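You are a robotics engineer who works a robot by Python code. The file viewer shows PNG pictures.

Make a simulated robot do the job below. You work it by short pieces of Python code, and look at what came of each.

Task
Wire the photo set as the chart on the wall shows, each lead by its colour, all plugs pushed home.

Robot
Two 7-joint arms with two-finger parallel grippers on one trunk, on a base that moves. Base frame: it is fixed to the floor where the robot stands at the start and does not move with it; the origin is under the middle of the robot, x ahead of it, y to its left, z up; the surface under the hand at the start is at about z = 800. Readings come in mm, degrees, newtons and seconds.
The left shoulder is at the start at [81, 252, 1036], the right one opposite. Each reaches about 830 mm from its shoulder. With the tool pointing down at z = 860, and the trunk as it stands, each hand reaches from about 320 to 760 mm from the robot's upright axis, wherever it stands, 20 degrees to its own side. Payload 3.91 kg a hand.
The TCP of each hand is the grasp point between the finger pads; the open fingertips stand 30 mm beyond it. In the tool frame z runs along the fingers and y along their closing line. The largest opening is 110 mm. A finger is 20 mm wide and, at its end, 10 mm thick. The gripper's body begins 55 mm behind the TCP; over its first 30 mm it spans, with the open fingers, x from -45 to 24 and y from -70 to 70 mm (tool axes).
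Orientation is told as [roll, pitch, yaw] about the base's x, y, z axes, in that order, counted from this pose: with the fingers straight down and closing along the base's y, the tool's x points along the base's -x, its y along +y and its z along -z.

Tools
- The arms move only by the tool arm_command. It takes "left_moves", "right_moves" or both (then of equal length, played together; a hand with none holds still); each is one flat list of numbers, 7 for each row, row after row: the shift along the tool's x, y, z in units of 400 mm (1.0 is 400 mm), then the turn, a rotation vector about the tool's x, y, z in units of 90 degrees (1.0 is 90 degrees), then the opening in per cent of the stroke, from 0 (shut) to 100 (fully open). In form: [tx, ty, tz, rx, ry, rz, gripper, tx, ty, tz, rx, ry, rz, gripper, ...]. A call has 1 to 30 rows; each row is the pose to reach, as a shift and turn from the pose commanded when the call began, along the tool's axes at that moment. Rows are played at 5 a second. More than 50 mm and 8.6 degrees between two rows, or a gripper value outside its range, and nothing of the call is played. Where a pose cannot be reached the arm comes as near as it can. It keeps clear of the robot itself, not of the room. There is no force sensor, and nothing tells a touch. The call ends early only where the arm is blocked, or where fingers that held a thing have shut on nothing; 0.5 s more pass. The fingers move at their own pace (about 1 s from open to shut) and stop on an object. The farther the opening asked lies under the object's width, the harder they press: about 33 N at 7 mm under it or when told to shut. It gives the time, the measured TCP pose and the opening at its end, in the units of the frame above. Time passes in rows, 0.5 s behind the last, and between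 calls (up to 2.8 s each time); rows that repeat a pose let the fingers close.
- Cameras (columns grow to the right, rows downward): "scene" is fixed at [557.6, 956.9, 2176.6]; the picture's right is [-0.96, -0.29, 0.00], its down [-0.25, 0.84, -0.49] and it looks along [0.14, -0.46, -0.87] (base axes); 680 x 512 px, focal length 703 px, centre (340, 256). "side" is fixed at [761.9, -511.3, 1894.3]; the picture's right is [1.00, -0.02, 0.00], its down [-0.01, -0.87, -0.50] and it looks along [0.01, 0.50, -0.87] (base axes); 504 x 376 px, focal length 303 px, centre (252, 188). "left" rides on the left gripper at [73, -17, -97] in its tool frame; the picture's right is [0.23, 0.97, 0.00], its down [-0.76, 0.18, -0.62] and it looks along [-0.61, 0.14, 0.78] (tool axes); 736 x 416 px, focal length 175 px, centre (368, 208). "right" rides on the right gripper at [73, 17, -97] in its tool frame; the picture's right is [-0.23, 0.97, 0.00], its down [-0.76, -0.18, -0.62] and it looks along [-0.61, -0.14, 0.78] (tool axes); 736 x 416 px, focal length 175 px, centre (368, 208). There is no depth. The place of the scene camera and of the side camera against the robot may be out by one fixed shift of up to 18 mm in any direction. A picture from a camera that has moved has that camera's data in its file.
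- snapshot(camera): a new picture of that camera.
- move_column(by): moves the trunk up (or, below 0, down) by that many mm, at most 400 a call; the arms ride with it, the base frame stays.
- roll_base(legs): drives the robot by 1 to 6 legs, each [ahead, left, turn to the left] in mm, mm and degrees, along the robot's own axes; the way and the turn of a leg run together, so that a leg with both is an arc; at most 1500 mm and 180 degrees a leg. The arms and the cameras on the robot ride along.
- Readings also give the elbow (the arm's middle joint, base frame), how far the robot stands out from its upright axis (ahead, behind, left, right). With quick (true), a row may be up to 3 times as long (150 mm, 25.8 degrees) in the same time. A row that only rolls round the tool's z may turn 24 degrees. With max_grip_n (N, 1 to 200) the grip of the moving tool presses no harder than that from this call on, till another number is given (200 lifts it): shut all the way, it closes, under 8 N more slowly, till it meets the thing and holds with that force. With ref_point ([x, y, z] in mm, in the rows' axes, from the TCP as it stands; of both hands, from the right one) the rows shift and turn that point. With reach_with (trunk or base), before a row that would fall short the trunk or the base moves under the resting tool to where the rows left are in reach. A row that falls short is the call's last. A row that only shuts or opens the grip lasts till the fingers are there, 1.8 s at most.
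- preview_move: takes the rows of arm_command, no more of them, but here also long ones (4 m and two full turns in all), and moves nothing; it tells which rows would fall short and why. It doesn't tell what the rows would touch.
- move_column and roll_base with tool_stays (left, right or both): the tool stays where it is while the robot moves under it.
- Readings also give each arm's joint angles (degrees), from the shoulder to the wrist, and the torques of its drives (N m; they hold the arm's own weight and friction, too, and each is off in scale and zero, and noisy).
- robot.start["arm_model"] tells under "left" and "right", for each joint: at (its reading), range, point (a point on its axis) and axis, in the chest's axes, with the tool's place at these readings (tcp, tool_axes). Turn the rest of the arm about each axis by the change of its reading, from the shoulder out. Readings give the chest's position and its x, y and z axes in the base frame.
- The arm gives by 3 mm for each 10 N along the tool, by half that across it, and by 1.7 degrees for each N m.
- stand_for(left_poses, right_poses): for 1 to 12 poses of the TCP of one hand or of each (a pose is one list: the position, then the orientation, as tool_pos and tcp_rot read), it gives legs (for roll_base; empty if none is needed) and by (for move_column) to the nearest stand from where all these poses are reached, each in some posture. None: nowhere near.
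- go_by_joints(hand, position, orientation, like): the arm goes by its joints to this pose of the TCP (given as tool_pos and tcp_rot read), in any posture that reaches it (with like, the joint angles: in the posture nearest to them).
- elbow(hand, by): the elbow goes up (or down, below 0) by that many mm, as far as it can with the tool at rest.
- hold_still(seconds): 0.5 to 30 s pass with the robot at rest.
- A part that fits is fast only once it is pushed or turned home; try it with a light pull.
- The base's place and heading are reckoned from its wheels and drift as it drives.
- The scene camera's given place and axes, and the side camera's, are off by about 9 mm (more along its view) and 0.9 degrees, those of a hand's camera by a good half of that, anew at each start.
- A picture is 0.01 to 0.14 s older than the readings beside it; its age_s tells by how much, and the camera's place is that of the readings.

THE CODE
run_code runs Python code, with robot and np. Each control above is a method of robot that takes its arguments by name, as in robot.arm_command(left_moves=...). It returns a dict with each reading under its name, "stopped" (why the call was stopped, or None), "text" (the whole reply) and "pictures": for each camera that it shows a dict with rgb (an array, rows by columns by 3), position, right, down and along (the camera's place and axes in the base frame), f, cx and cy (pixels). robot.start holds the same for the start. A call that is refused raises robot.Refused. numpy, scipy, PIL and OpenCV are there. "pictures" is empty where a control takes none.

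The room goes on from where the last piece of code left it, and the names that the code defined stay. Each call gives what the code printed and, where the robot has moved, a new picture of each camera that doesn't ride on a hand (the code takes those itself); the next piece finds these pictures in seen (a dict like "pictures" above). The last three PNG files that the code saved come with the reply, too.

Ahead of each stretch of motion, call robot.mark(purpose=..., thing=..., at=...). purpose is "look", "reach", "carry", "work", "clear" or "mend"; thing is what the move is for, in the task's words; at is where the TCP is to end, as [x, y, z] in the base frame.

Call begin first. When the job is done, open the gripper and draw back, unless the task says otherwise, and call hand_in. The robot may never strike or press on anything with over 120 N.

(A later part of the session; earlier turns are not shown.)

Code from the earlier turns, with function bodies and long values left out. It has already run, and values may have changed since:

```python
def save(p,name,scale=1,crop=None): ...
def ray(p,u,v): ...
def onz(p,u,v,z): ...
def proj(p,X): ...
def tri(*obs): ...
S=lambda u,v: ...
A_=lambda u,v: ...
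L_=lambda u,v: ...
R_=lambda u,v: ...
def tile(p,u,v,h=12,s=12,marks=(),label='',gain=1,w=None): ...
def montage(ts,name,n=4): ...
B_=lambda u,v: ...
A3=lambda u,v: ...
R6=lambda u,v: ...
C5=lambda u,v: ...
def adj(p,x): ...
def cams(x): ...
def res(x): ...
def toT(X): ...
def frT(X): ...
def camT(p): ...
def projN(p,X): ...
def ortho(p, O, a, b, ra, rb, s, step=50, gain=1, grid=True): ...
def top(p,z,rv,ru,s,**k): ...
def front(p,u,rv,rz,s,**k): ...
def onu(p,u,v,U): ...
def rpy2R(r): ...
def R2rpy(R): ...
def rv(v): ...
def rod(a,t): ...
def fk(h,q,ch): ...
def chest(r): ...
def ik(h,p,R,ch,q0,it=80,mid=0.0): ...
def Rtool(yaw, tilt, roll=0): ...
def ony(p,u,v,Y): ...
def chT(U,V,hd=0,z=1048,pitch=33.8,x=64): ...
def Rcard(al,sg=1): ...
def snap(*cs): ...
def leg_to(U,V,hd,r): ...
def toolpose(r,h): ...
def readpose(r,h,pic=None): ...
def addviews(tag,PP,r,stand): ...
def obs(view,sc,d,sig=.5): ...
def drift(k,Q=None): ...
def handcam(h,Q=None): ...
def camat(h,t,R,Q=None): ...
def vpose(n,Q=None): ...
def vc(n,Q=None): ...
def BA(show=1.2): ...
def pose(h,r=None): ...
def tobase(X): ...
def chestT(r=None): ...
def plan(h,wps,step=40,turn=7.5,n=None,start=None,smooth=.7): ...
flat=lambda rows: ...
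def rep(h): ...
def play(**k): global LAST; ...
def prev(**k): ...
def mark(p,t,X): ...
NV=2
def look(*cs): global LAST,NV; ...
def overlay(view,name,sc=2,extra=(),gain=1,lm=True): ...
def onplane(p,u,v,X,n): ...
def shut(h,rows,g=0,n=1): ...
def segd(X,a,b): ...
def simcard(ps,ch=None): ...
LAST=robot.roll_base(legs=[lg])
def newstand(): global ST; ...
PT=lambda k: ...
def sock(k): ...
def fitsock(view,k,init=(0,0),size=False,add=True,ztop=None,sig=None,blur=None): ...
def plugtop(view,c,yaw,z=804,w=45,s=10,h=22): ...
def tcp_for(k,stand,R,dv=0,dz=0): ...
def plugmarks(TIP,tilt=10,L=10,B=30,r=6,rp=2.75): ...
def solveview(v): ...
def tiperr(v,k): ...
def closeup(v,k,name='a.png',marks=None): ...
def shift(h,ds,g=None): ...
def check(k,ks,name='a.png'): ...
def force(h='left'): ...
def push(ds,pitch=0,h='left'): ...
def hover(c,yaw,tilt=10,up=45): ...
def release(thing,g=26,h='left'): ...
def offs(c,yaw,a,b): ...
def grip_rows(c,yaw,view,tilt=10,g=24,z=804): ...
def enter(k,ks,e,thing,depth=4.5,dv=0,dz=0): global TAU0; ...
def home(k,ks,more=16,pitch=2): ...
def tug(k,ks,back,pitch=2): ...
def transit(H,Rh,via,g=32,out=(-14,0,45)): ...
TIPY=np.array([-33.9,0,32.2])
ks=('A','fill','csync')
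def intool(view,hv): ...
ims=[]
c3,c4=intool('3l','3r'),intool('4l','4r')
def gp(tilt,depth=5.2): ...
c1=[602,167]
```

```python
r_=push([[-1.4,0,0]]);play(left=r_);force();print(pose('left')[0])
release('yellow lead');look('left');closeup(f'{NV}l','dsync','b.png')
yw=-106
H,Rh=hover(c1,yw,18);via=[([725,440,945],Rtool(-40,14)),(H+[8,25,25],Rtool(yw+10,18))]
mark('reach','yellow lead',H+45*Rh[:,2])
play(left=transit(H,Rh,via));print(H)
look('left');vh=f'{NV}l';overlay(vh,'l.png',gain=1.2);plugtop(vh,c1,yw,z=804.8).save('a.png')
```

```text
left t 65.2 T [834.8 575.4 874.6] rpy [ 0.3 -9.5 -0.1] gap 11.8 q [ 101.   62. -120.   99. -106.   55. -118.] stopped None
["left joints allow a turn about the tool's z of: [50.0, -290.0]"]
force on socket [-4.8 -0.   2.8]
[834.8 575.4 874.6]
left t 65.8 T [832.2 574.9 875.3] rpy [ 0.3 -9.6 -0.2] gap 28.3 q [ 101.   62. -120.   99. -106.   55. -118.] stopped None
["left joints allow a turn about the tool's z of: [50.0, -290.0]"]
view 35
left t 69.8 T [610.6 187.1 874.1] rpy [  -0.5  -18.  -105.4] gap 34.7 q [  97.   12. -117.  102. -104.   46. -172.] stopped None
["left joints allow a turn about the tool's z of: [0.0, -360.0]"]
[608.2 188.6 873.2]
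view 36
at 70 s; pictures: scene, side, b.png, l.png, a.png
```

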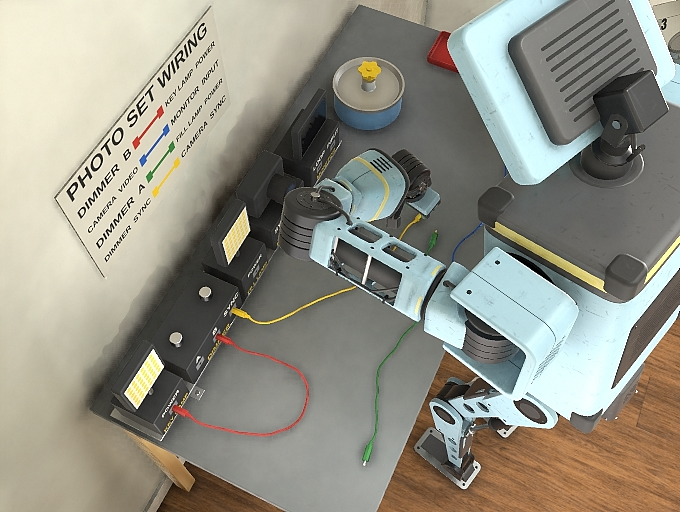

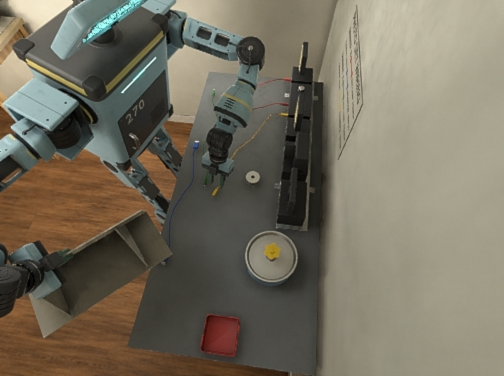

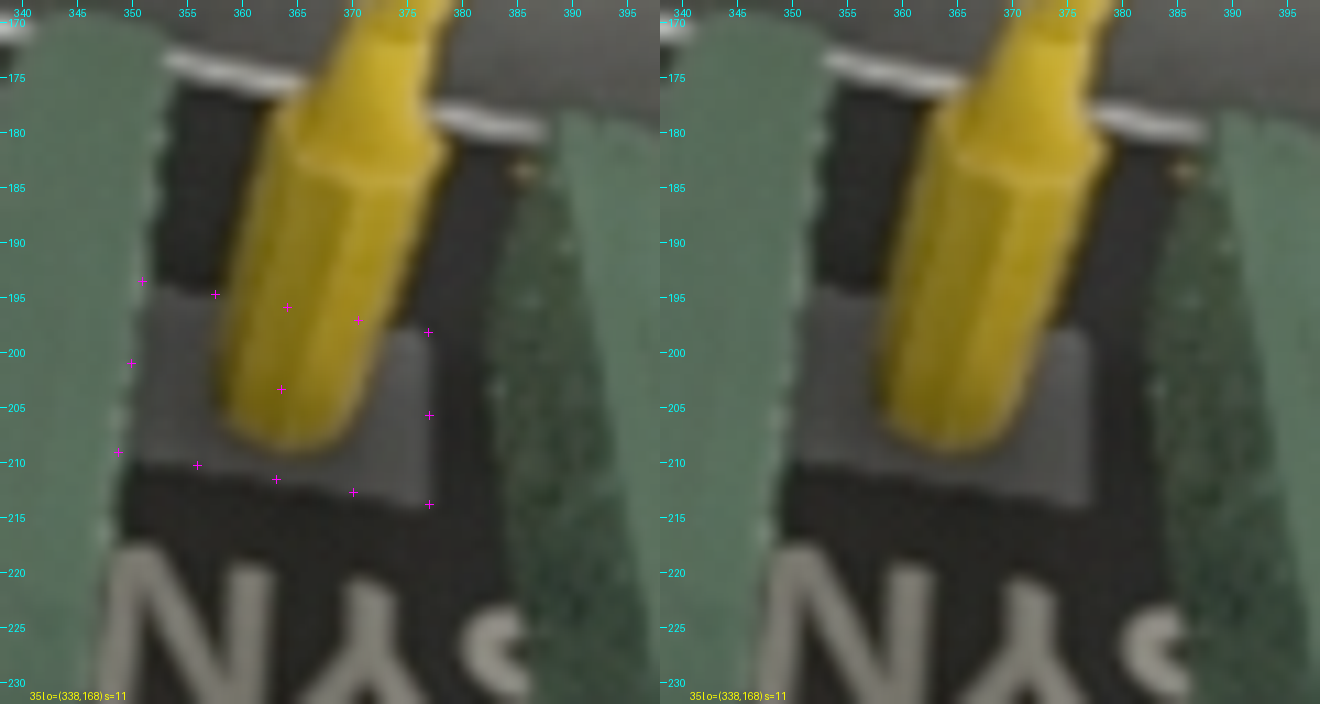

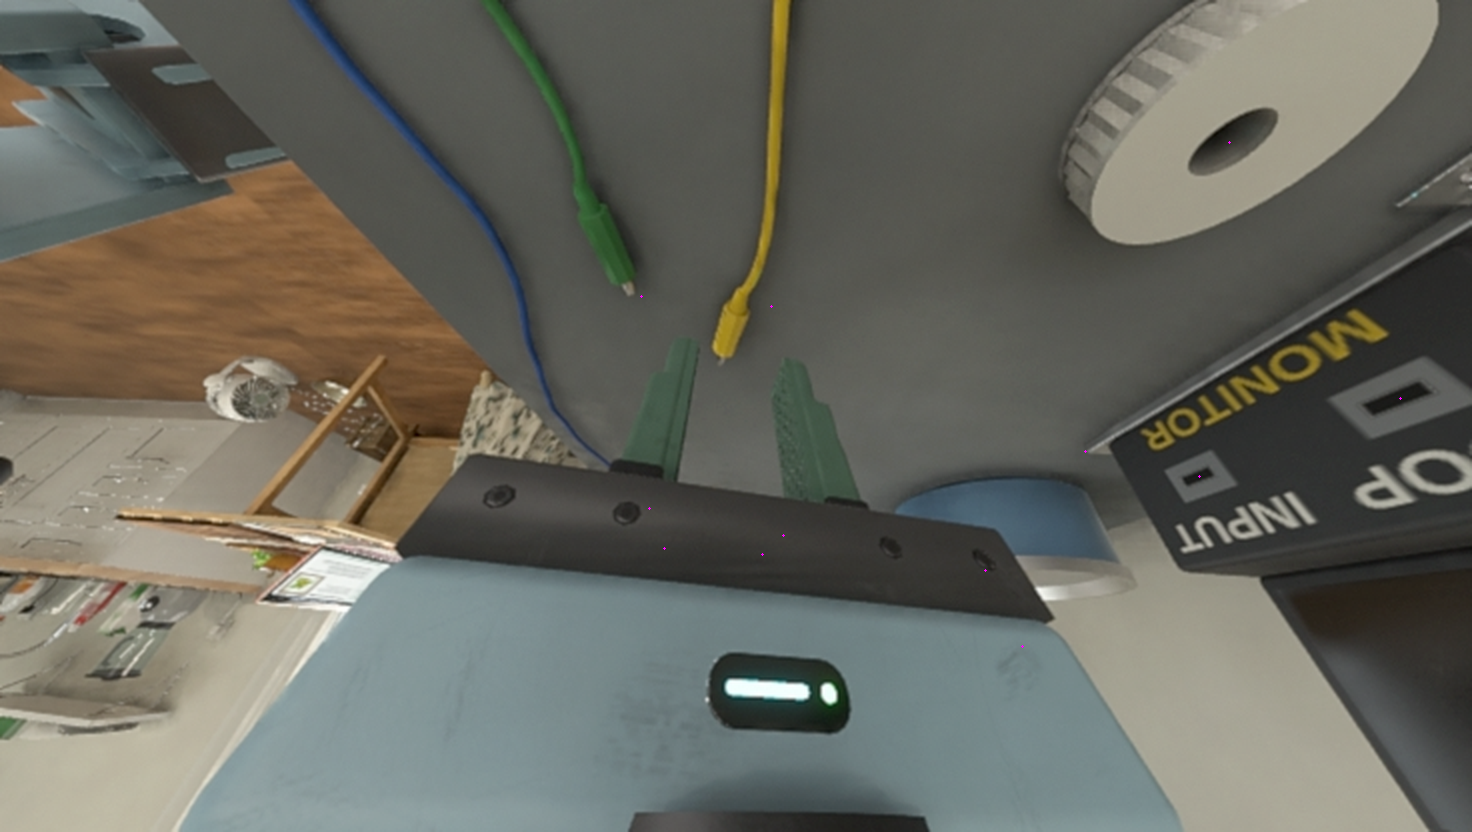

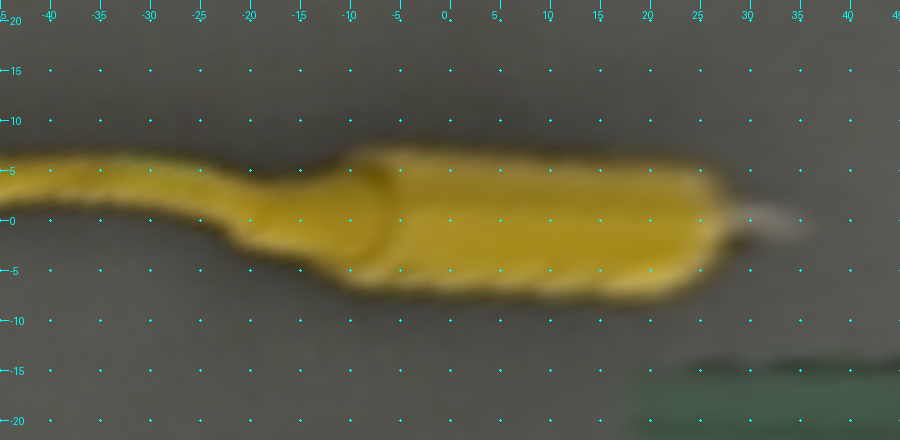

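```python
def refine(vh,c1,yw,a,b,ks,z=804.8):
    uv=proj(vc(vh),offs(c1,yw,a,b)+[z])
    for k in ks: fitsock(vh,k)
    if ks: solveview(vh)
    return onz(vc(vh),*uv,z)[:2]
c2=refine(vh,c1,yw,0,0,('loop','input'));yw=-107
rows,X=grip_rows(c2,yw,vh,tilt=18,z=804.4);prev(left=rows);mark('reach','yellow lead',X)
play(left=rows);print(X)
look('left');vg=f'{NV}l';overlay(vg,'l.png',gain=1.2)
fitsock(vg,'input');solveview(vg);t,R=vpose(vg);print(t,R2rpy(R))
TIPn=R.T@(np.array(offs(c2,yw,34.5,0)+[805.])-t);print(TIPn);TIPn[1]=0
montage([tile(vc('29l'),368,190,28,12,plugmarks(TIPY,L=14,rp=1.75),'prev',gain=1.4,w=22),tile(vc(vg),368,190,28,12,plugmarks(TIPn,18,L=14,rp=1.75),vg,gain=1.4,w=22)],'a.png')
```

```text
36l loop dV,dZ,w,h [-0.84, -0.35, 26.0, 20.0] rms 3.4 n 2986
36l input dV,dZ,w,h [-0.69, -0.16, 26.0, 20.0] rms 2.7 n 1102
view corr [0.02, 0.59, 0.18, 0.05, -0.03, 0.04] res [ 0.7 -1.  -0.  -0.1]
{'left': 5} every row is in reach
left t 71.5 T [604.6 175.9 831.3] rpy [   0.   -18.  -107.1] gap 11.5 q [  95.    7. -122.   96. -105.   40. -173.] stopped None
["left joints allow a turn about the tool's z of: [0.0, -360.0]"]
[604.6 175.7 830.8]
view 37
37l input dV,dZ,w,h [-0.94, -0.38, 26.0, 20.0] rms 2.8 n 2194
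view corr [0.28, 0.32, 0.17, -0.01, -0.03, 0.07] res [ 0.2 -0. ]
[604.9 175.2 831.1] [   0.1  -17.9 -107. ]
[-32.5  -0.5  38. ]
at 72 s; pictures: scene, side, l.png, a.png
```

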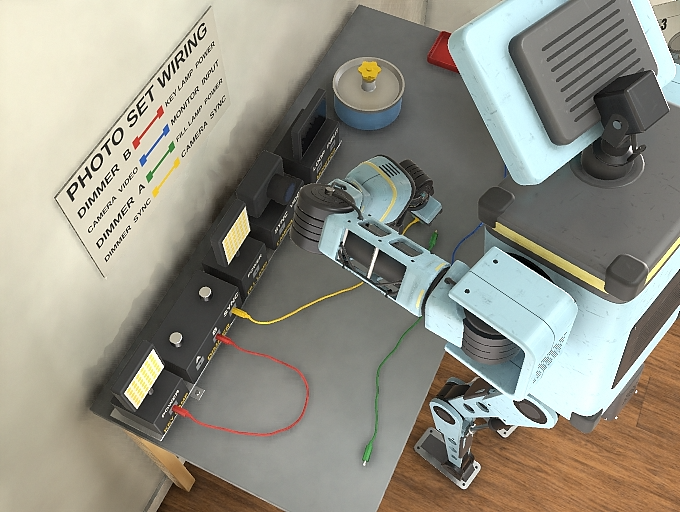

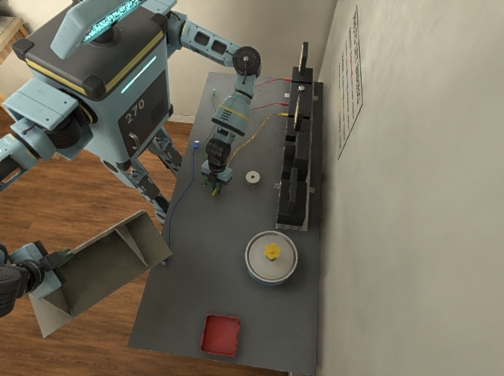

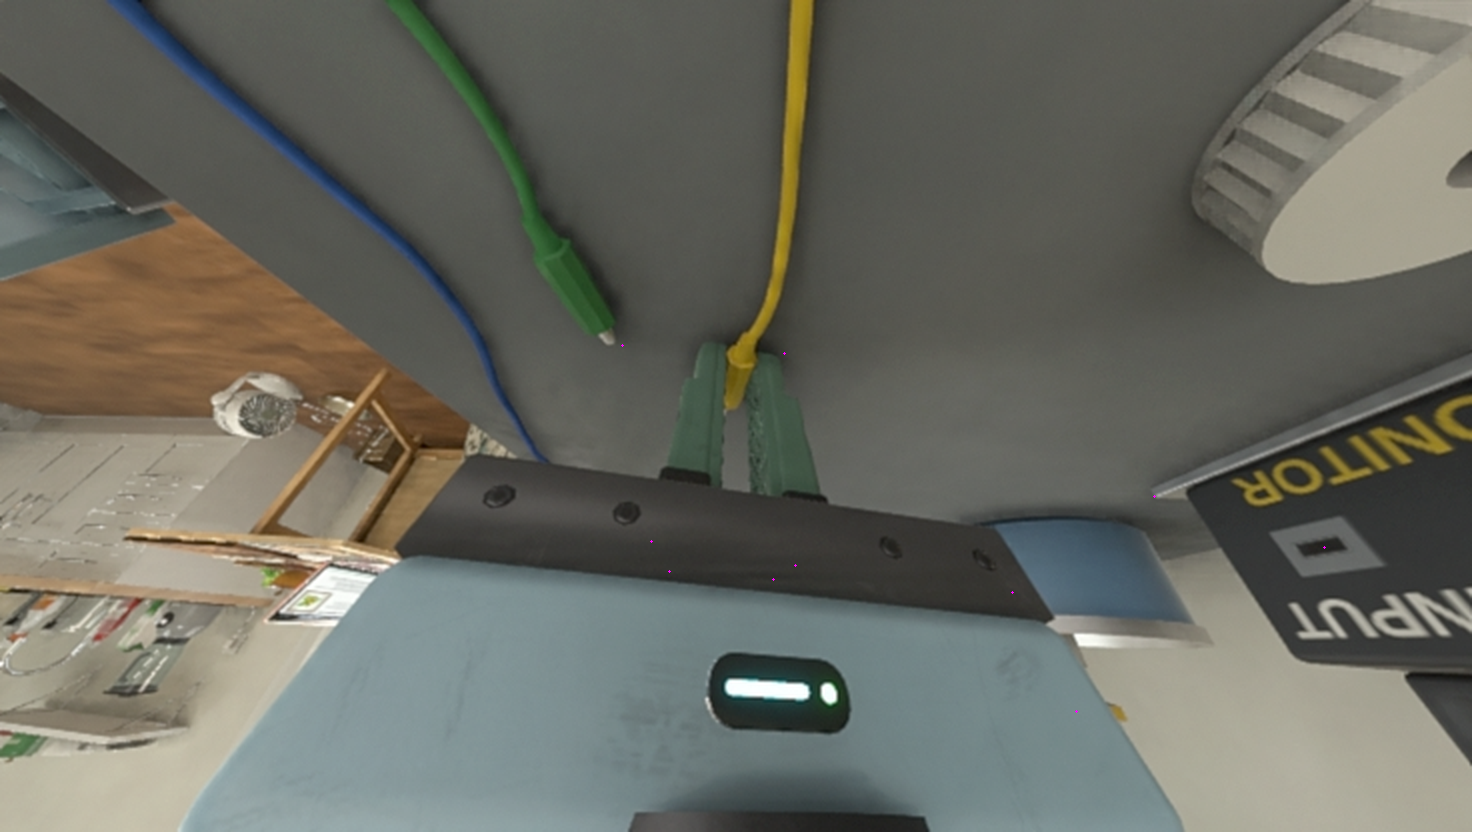

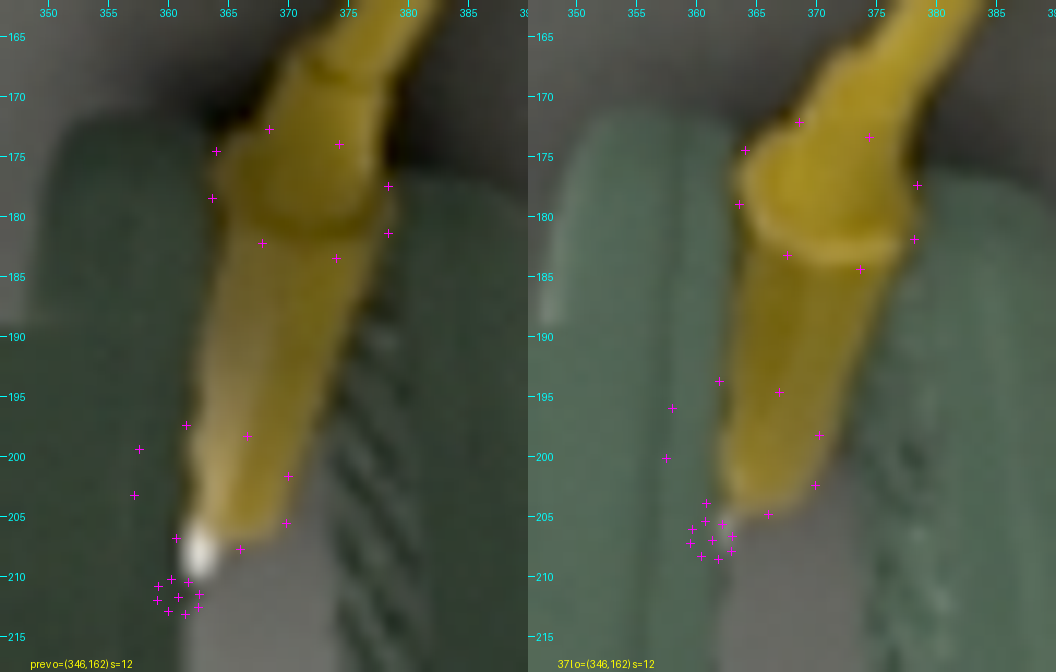

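```python
TIP=np.array([-32.7,0,37.8]);Ri=Rtool(0,18)
E=tcp_for('csync',7,Ri);p,R=vpose(vg)
rows,ps=plan('left',[(p+[5,15,50],Rtool(-100,18)),([680,335,897],Rtool(-35,18)),(E+[-35,-1,3],Rtool(-2,18)),(E,Ri)],step=35,start=(p,R))
prev(left=rows)
mark('carry','yellow lead',E)
play(left=rows)
ks=('fill','video','loop')
e=check('csync',ks);overlay(f'{NV}l','l.png',gain=1.2)
montage([tile(vc(v),368,190,28,10,plugmarks(TIP,18,L=14,rp=1.75),v,gain=1.4,w=22) for v in(vg,f'{NV}l')],'b.png')
```

```text
{'left': 18} every row is in reach
left t 75.5 T [808.3 357.2 872.1] rpy [ -0.2 -17.9  -0.1] gap 11.5 q [  93.   34. -110.   98. -122.   66.  -87.] stopped None
["left joints allow a turn about the tool's z of: [100.0, -300.0]"]
view 38
38l fill dV,dZ,w,h [-0.49, 0.16, 26.0, 20.0] rms 4.0 n 647
38l video dV,dZ,w,h [0.16, -0.19, 26.0, 20.0] rms 4.1 n 978
38l loop dV,dZ,w,h [0.29, -0.49, 26.0, 20.0] rms 3.0 n 1305
view corr [-0.38, -0.02, 0.33, -0.07, -0.01, 0.03] res [ 0.4 -0.1 -0.2 -0.2 -0.1  0.3]
tip - socket [-8.13, 0.37, -2.04] rpy [ -0.3 -17.8   0. ]
torques [13.7, 1.12, 7.94, 0.81, -0.21, -0.38, 0.23]
at 76 s; pictures: scene, side, a.png, l.png, b.png
```

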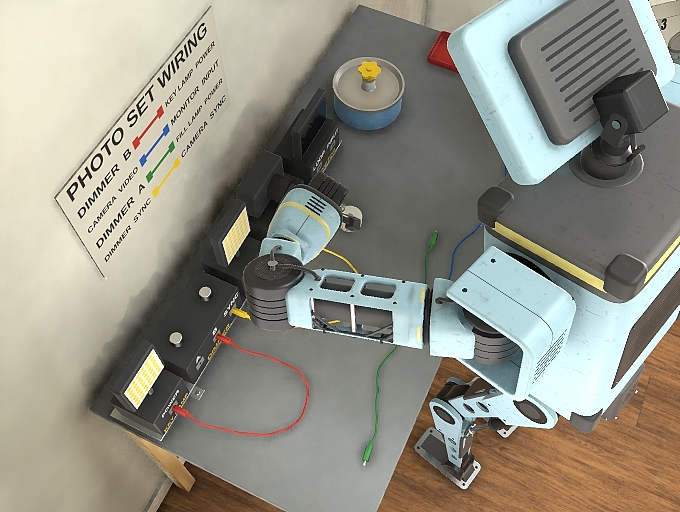

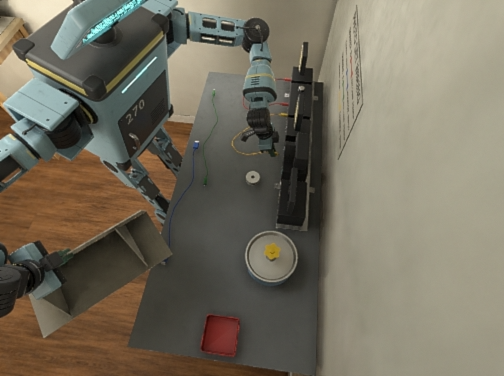

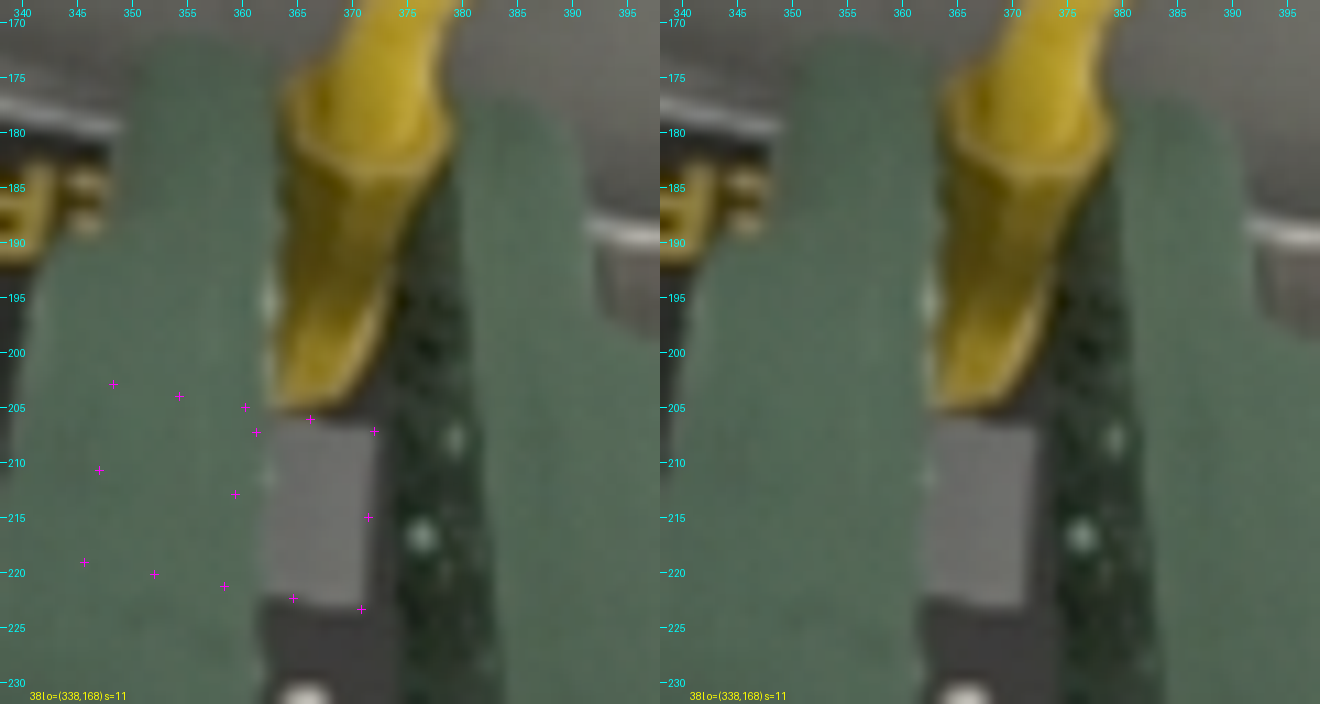

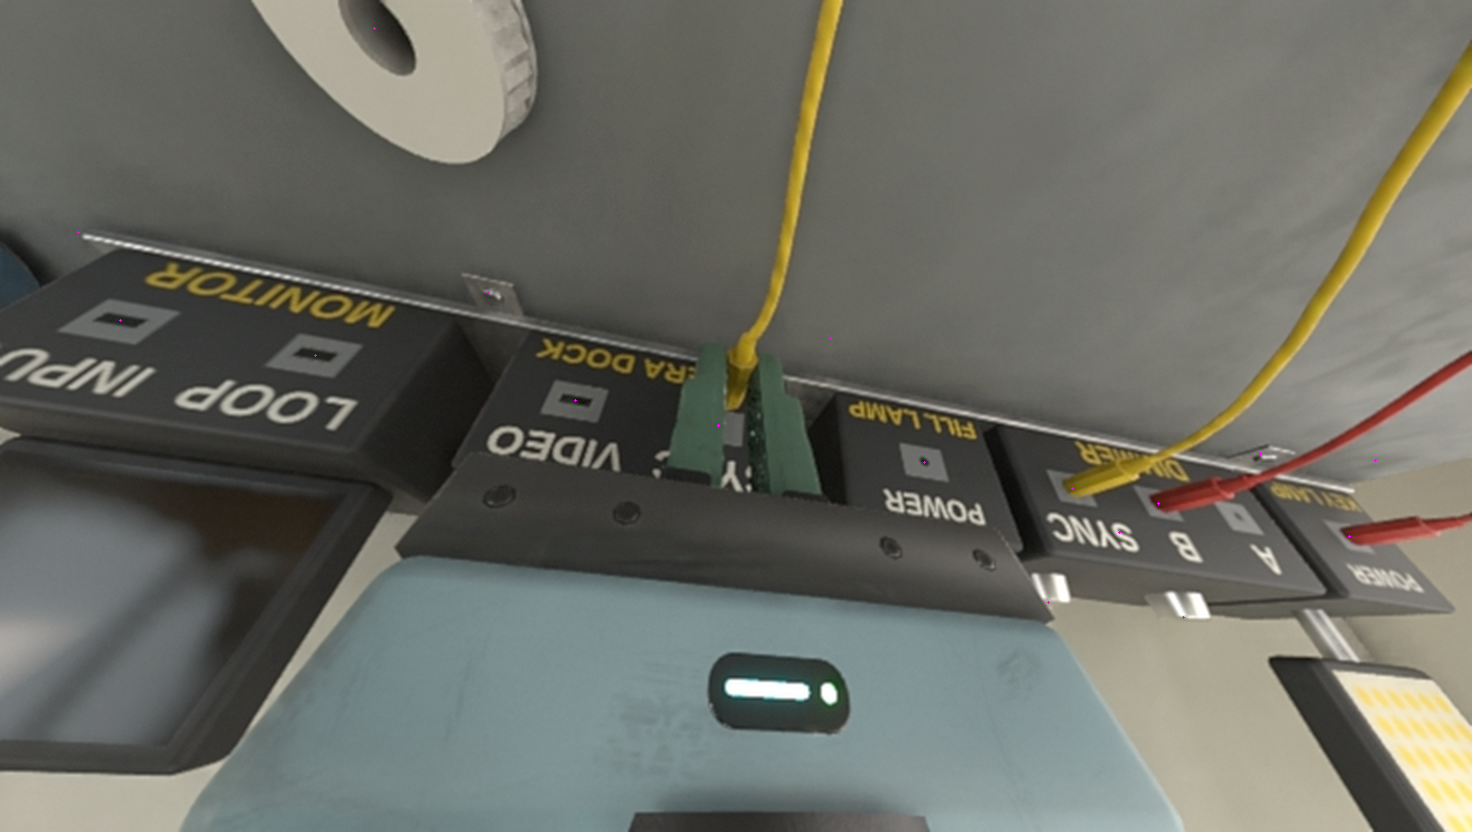

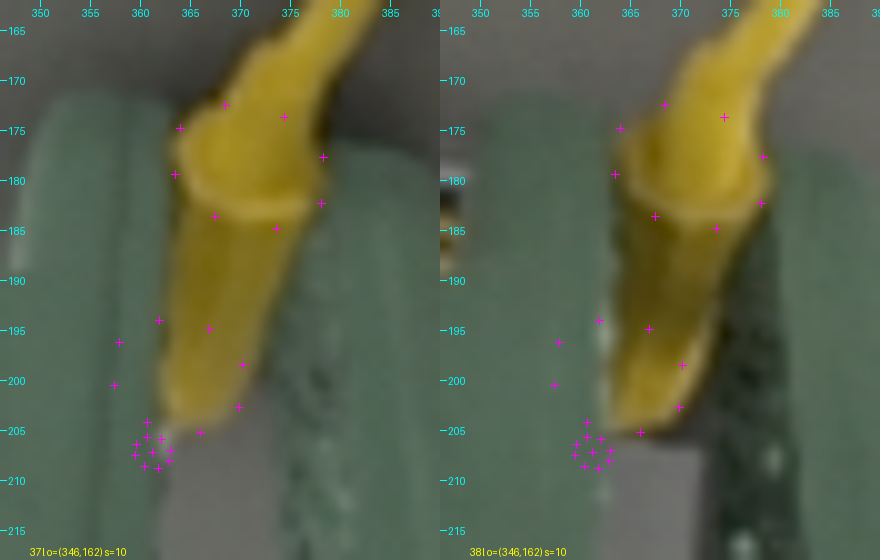

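```python
fitsock(f'{NV}l','input')
e,F=enter('csync',ks,e,'yellow lead',depth=5,dz=0)
if F[0]<6 and e[0]>2.8: e,F=home('csync',ks,more=18.5,pitch=1.3)
```

```text
38l input dV,dZ,w,h [0.28, 0.03, 26.0, 20.0] rms 3.2 n 1583
left t 76.6 T [819.4 356.5 875.2] rpy [ -0.3 -17.7  -0.1] gap 11.4 q [  93.   34. -109.   95. -120.   65.  -90.] stopped None
["left joints allow a turn about the tool's z of: [90.0, -300.0]"]
view 39
39l fill dV,dZ,w,h [-1.33, 1.15, 26.0, 20.0] rms 3.7 n 687
39l video dV,dZ,w,h [0.1, 1.21, 26.0, 20.0] rms 3.7 n 1066
39l loop dV,dZ,w,h [0.97, 1.19, 26.0, 20.0] rms 2.8 n 1429
view corr [-0.98, 0.27, -0.41, 0.01, 0.03, -0.01] res [ 0.4  0.2 -0.2 -0.2 -0.3 -0.1]
tip - socket [3.51, 0.14, -0.03] rpy [ -0.3 -17.6  -0.1]
torques [14.13, 0.89, 8.65, -0.62, -0.45, -0.5, 0.21]
force on socket [ 2.4 -0.6 -1.1]
left t 77.7 T [829.4 356.1 874.6] rpy [ -0.1 -18.1  -0.1] gap 11.4 q [  93.   33. -109.   93. -119.   65.  -91.] stopped None
["left joints allow a turn about the tool's z of: [90.0, -300.0]"]
view 40
40l fill dV,dZ,w,h [0.2, -0.46, 26.0, 20.0] rms 4.4 n 717
40l video dV,dZ,w,h [-0.79, -0.25, 26.0, 20.0] rms 4.3 n 1152
40l loop dV,dZ,w,h [-1.32, -0.15, 26.0, 20.0] rms 3.4 n 1591
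view corr [0.61, 0.46, -0.15, 0.05, -0.01, 0.01] res [-0.2  0.3  0.2  0.2  0.1 -0. ]
tip - socket [14.58, -0.13, -0.08] rpy [ -0.1 -18.   -0.1]
torques [17.83, 3.61, 10.42, -6.98, -2.49, -1.32, 0.22]
force on socket [18.2 -3.4 -7.3]
at 78 s; pictures: scene, side, a.png, b.png
```

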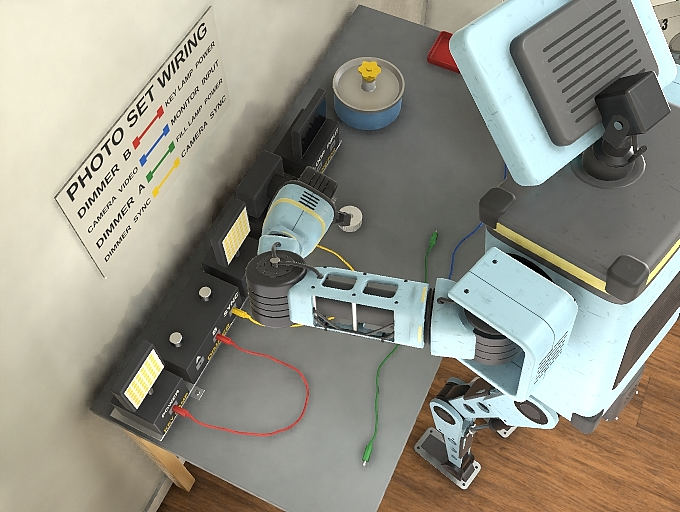

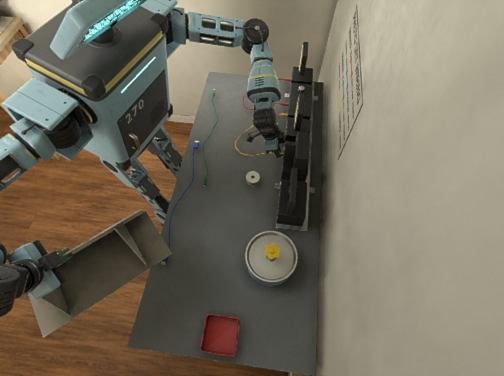

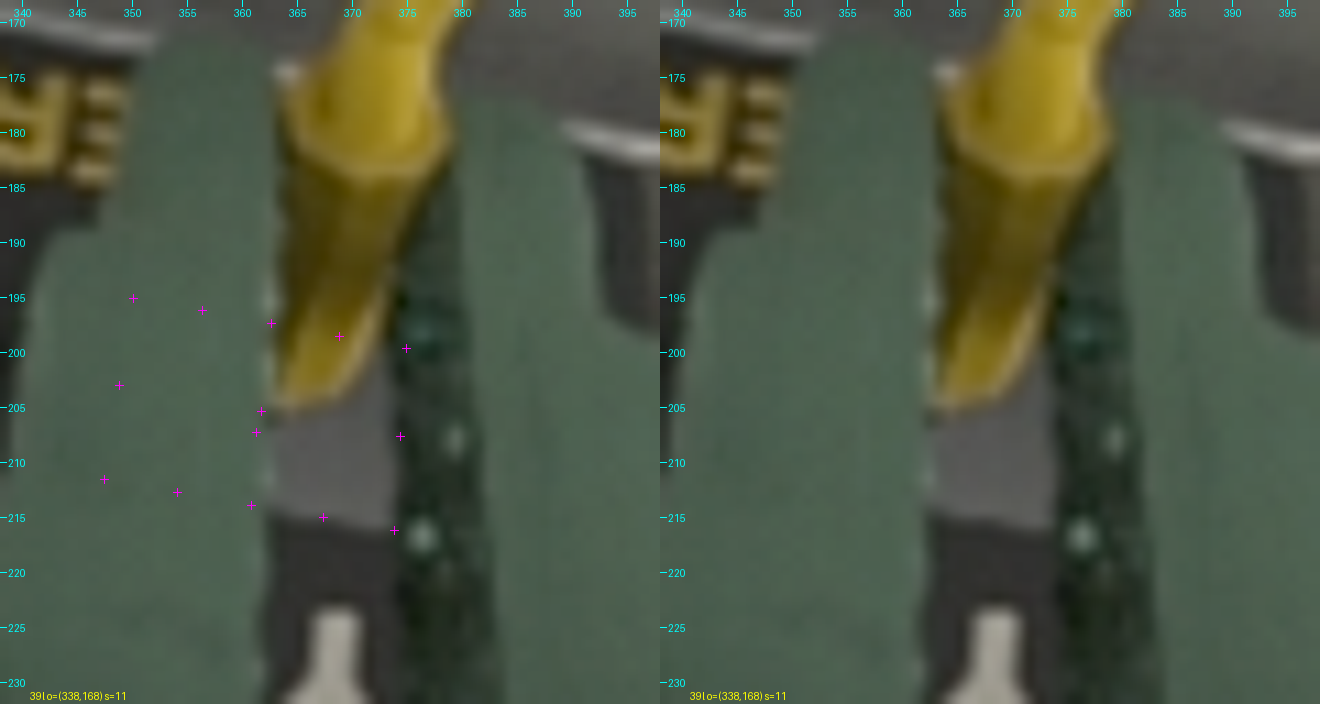

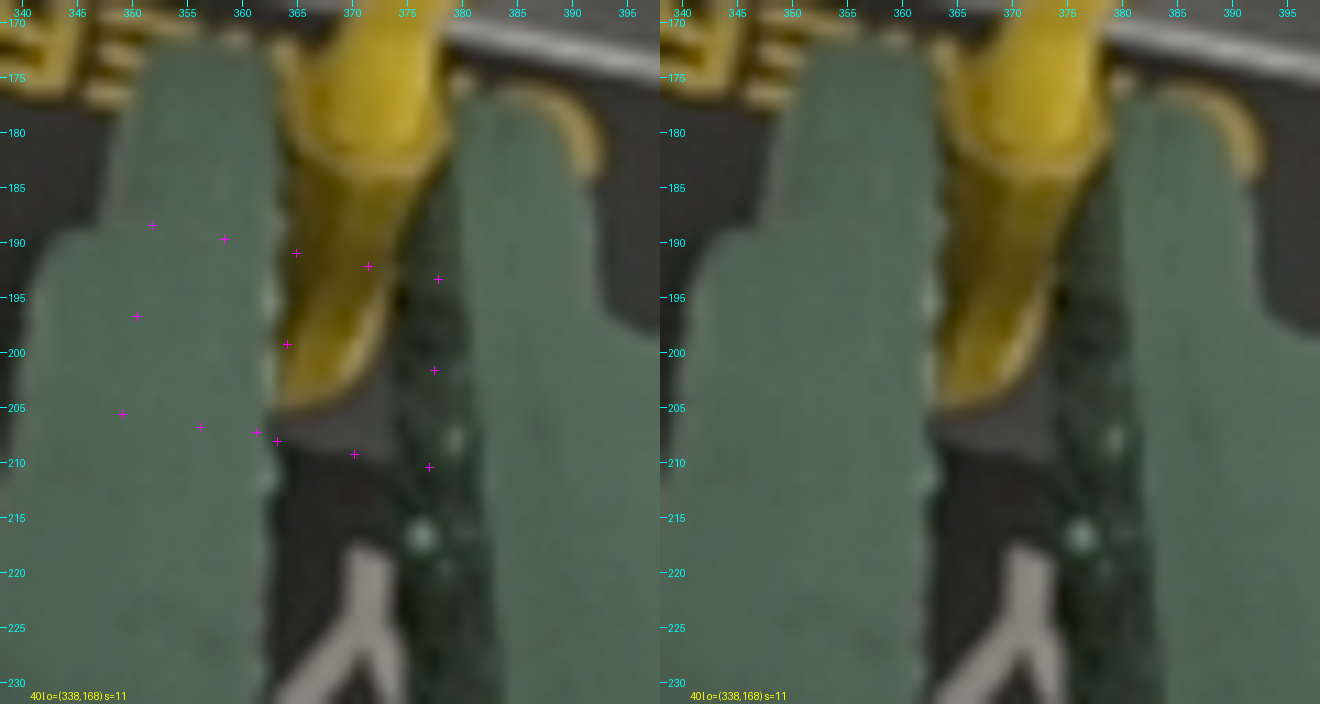

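```python
e,F=tug('csync',ks,11.4,1.3)
GP=gp(10)
montage([plugtop('37l',[549,214],-81,z=804.8),plugtop('6l',[487,711],98,z=804.8),plugtop('34scene',[487,711],98,z=804.8)],'b.png',1)
H,Rh=hover([487,711],98);prev(left=transit(H,Rh,[([660,560,945],Rtool(50,12)),(H+[15,-10,25],Rtool(92,10))],out=(-22,0,42)))
c1=[549,214];yw=-81
H,Rh=hover(c1,yw);via=[([690,310,940],Rtool(-35,14)),(H+[15,15,25],Rtool(yw+8,10))];prev(left=transit(H,Rh,via,out=(-22,0,42)))
```

```text
left t 78.3 T [829.4 356.2 874.6] rpy [ -0.2 -18.2  -0. ] gap 11.4 q [  93.   34. -109.   94. -120.   65.  -91.] stopped None
["left joints allow a turn about the tool's z of: [90.0, -300.0]"]
view 41
41l fill dV,dZ,w,h [0.36, 0.13, 26.0, 20.0] rms 4.1 n 728
41l video dV,dZ,w,h [0.47, 0.29, 26.0, 20.0] rms 3.7 n 1169
41l loop dV,dZ,w,h [0.94, 0.35, 26.0, 20.0] rms 3.0 n 1605
view corr [-0.2, -0.33, -0.08, -0.02, 0.01, -0.07] res [-0.2  0.2 -0.2  0.  -0.1 -0.1]
tip - socket [14.58, -0.11, -0.01] rpy [ -0.3 -18.2  -0.1]
torques [12.66, -0.66, 7.77, 2.0, 0.21, -0.29, 0.26]
force on socket [-3.2  0.2  1.1]
{'left': 16} left hand would fall short: row 11, 12, 13, 14, 15, 16 (row 11: joint 4 at its end (1 is at the shoulder); short by 30.0 mm and 6.0 degrees; the last pose is in reach with the trunk moved by -400.0 mm; with reach_with the robot looks for a place from which the rows are in reach)
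{'left': 14} every row is in reach
at 78 s; pictures: scene, side, a.png, b.png
```

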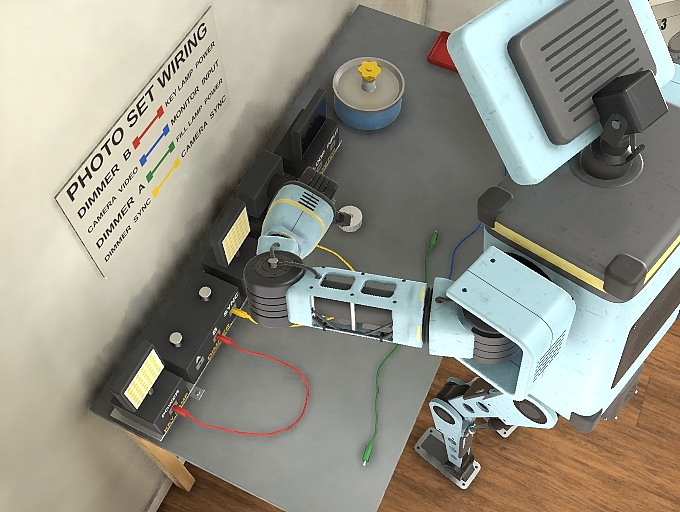

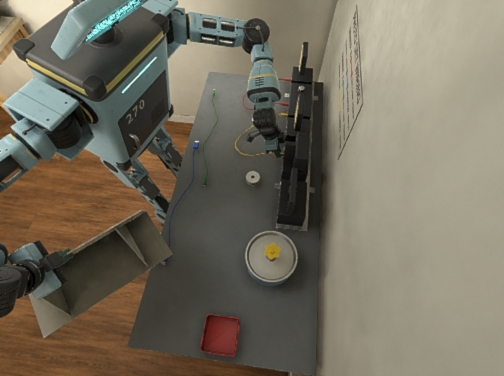

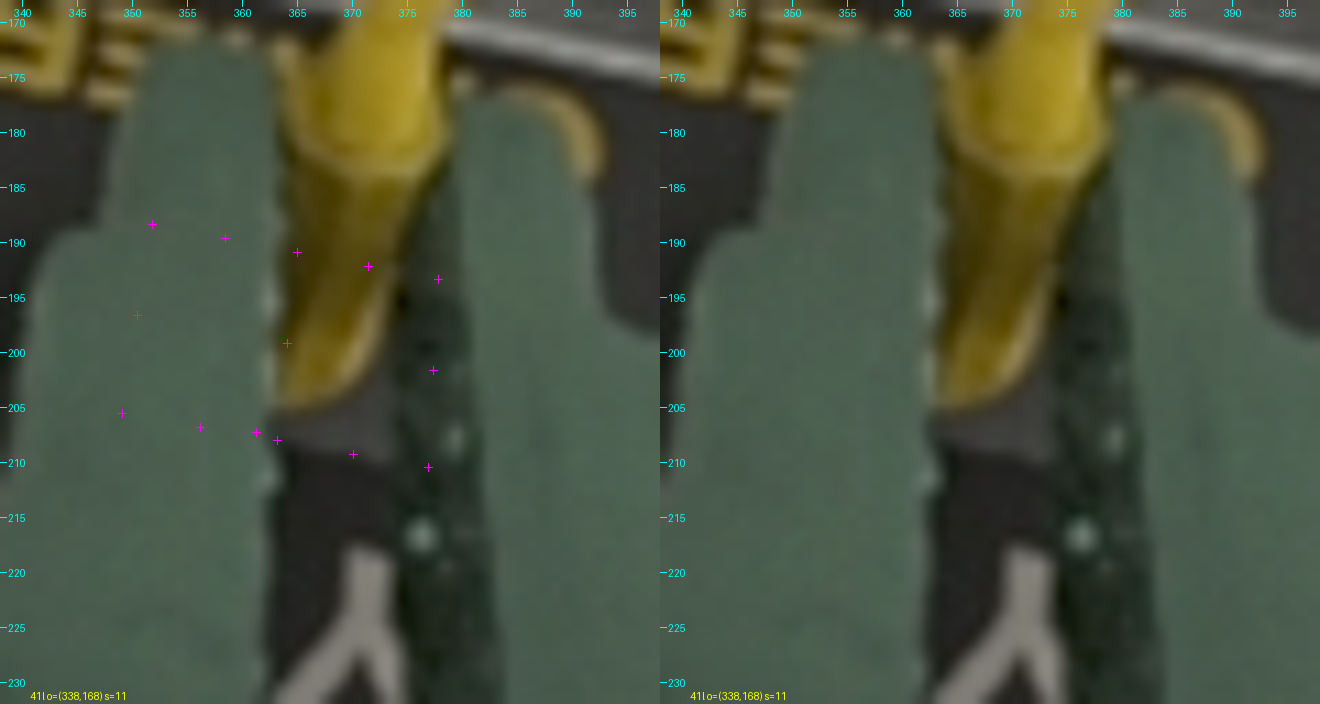

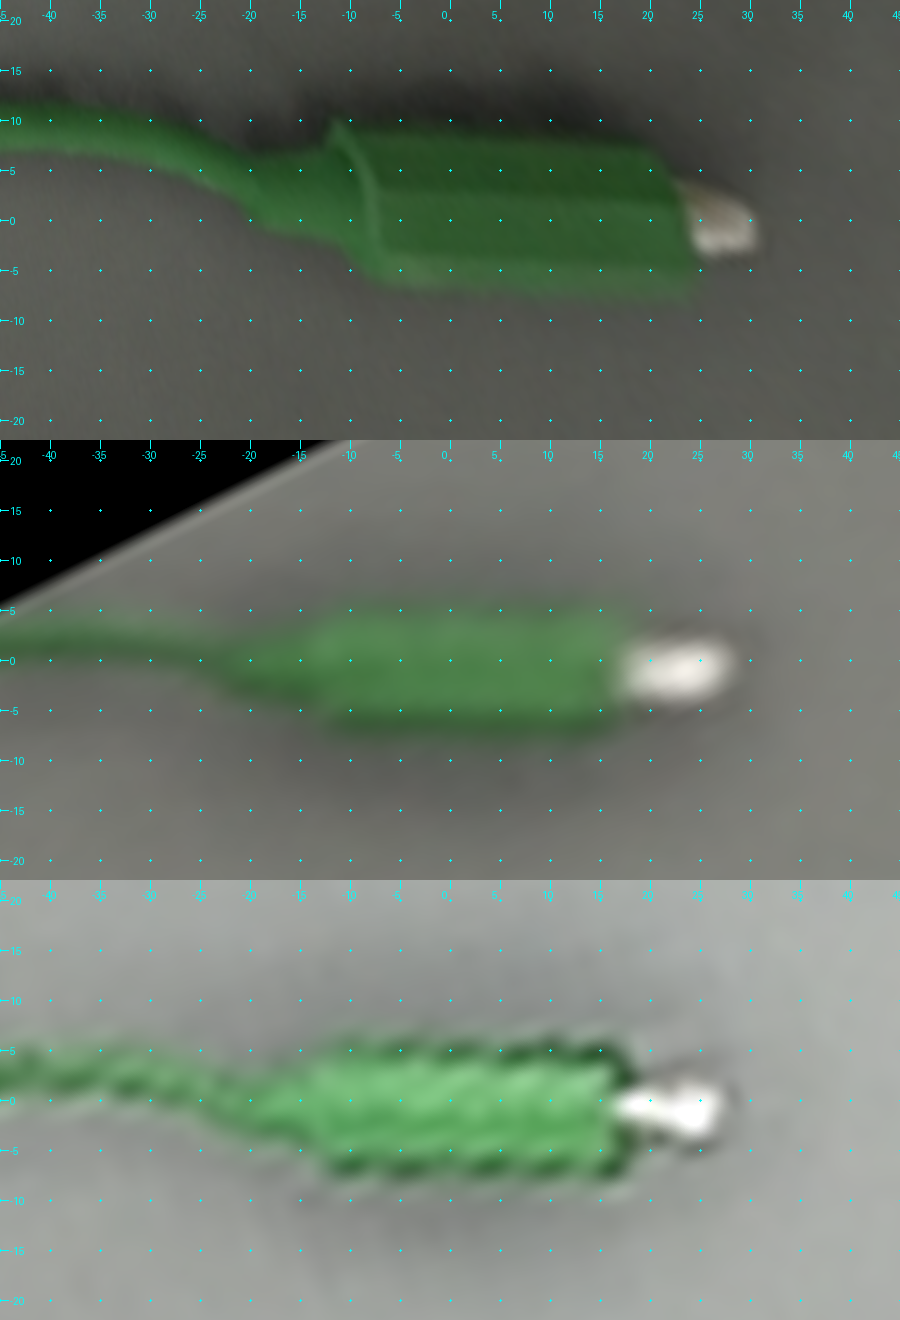

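```python
release('yellow lead');look('left');closeup(f'{NV}l','csync','b.png')
c1=offs([549,214],-81,0,2);yw=-84
H,Rh=hover(c1,yw);via=[([690,310,940],Rtool(-35,14)),(H+[15,15,25],Rtool(yw+8,10))]
mark('reach','green lead',H+45*Rh[:,2])
play(left=transit(H,Rh,via,out=(-25,0,40)));print(H)
look('left');vh=f'{NV}l';overlay(vh,'l.png',gain=1.2);plugtop(vh,c1,yw,z=804.8).save('a.png')
```

```text
left t 78.9 T [828.7 357.3 875.3] rpy [ -0.5 -17.8  -0. ] gap 28.4 q [  93.   34. -109.   94. -120.   65.  -91.] stopped None
["left joints allow a turn about the tool's z of: [90.0, -300.0]"]
view 42
left t 82.2 T [548.9 225.5 872.3] rpy [  0.3  -9.8 -84.1] gap 34.6 q [  95.   10. -117.  115. -118.   62. -132.] stopped None
["left joints allow a turn about the tool's z of: [60.0, -360.0]"]
[549.7 226.7 874.4]
view 43
at 82 s; pictures: scene, side, b.png, l.png, a.png
```

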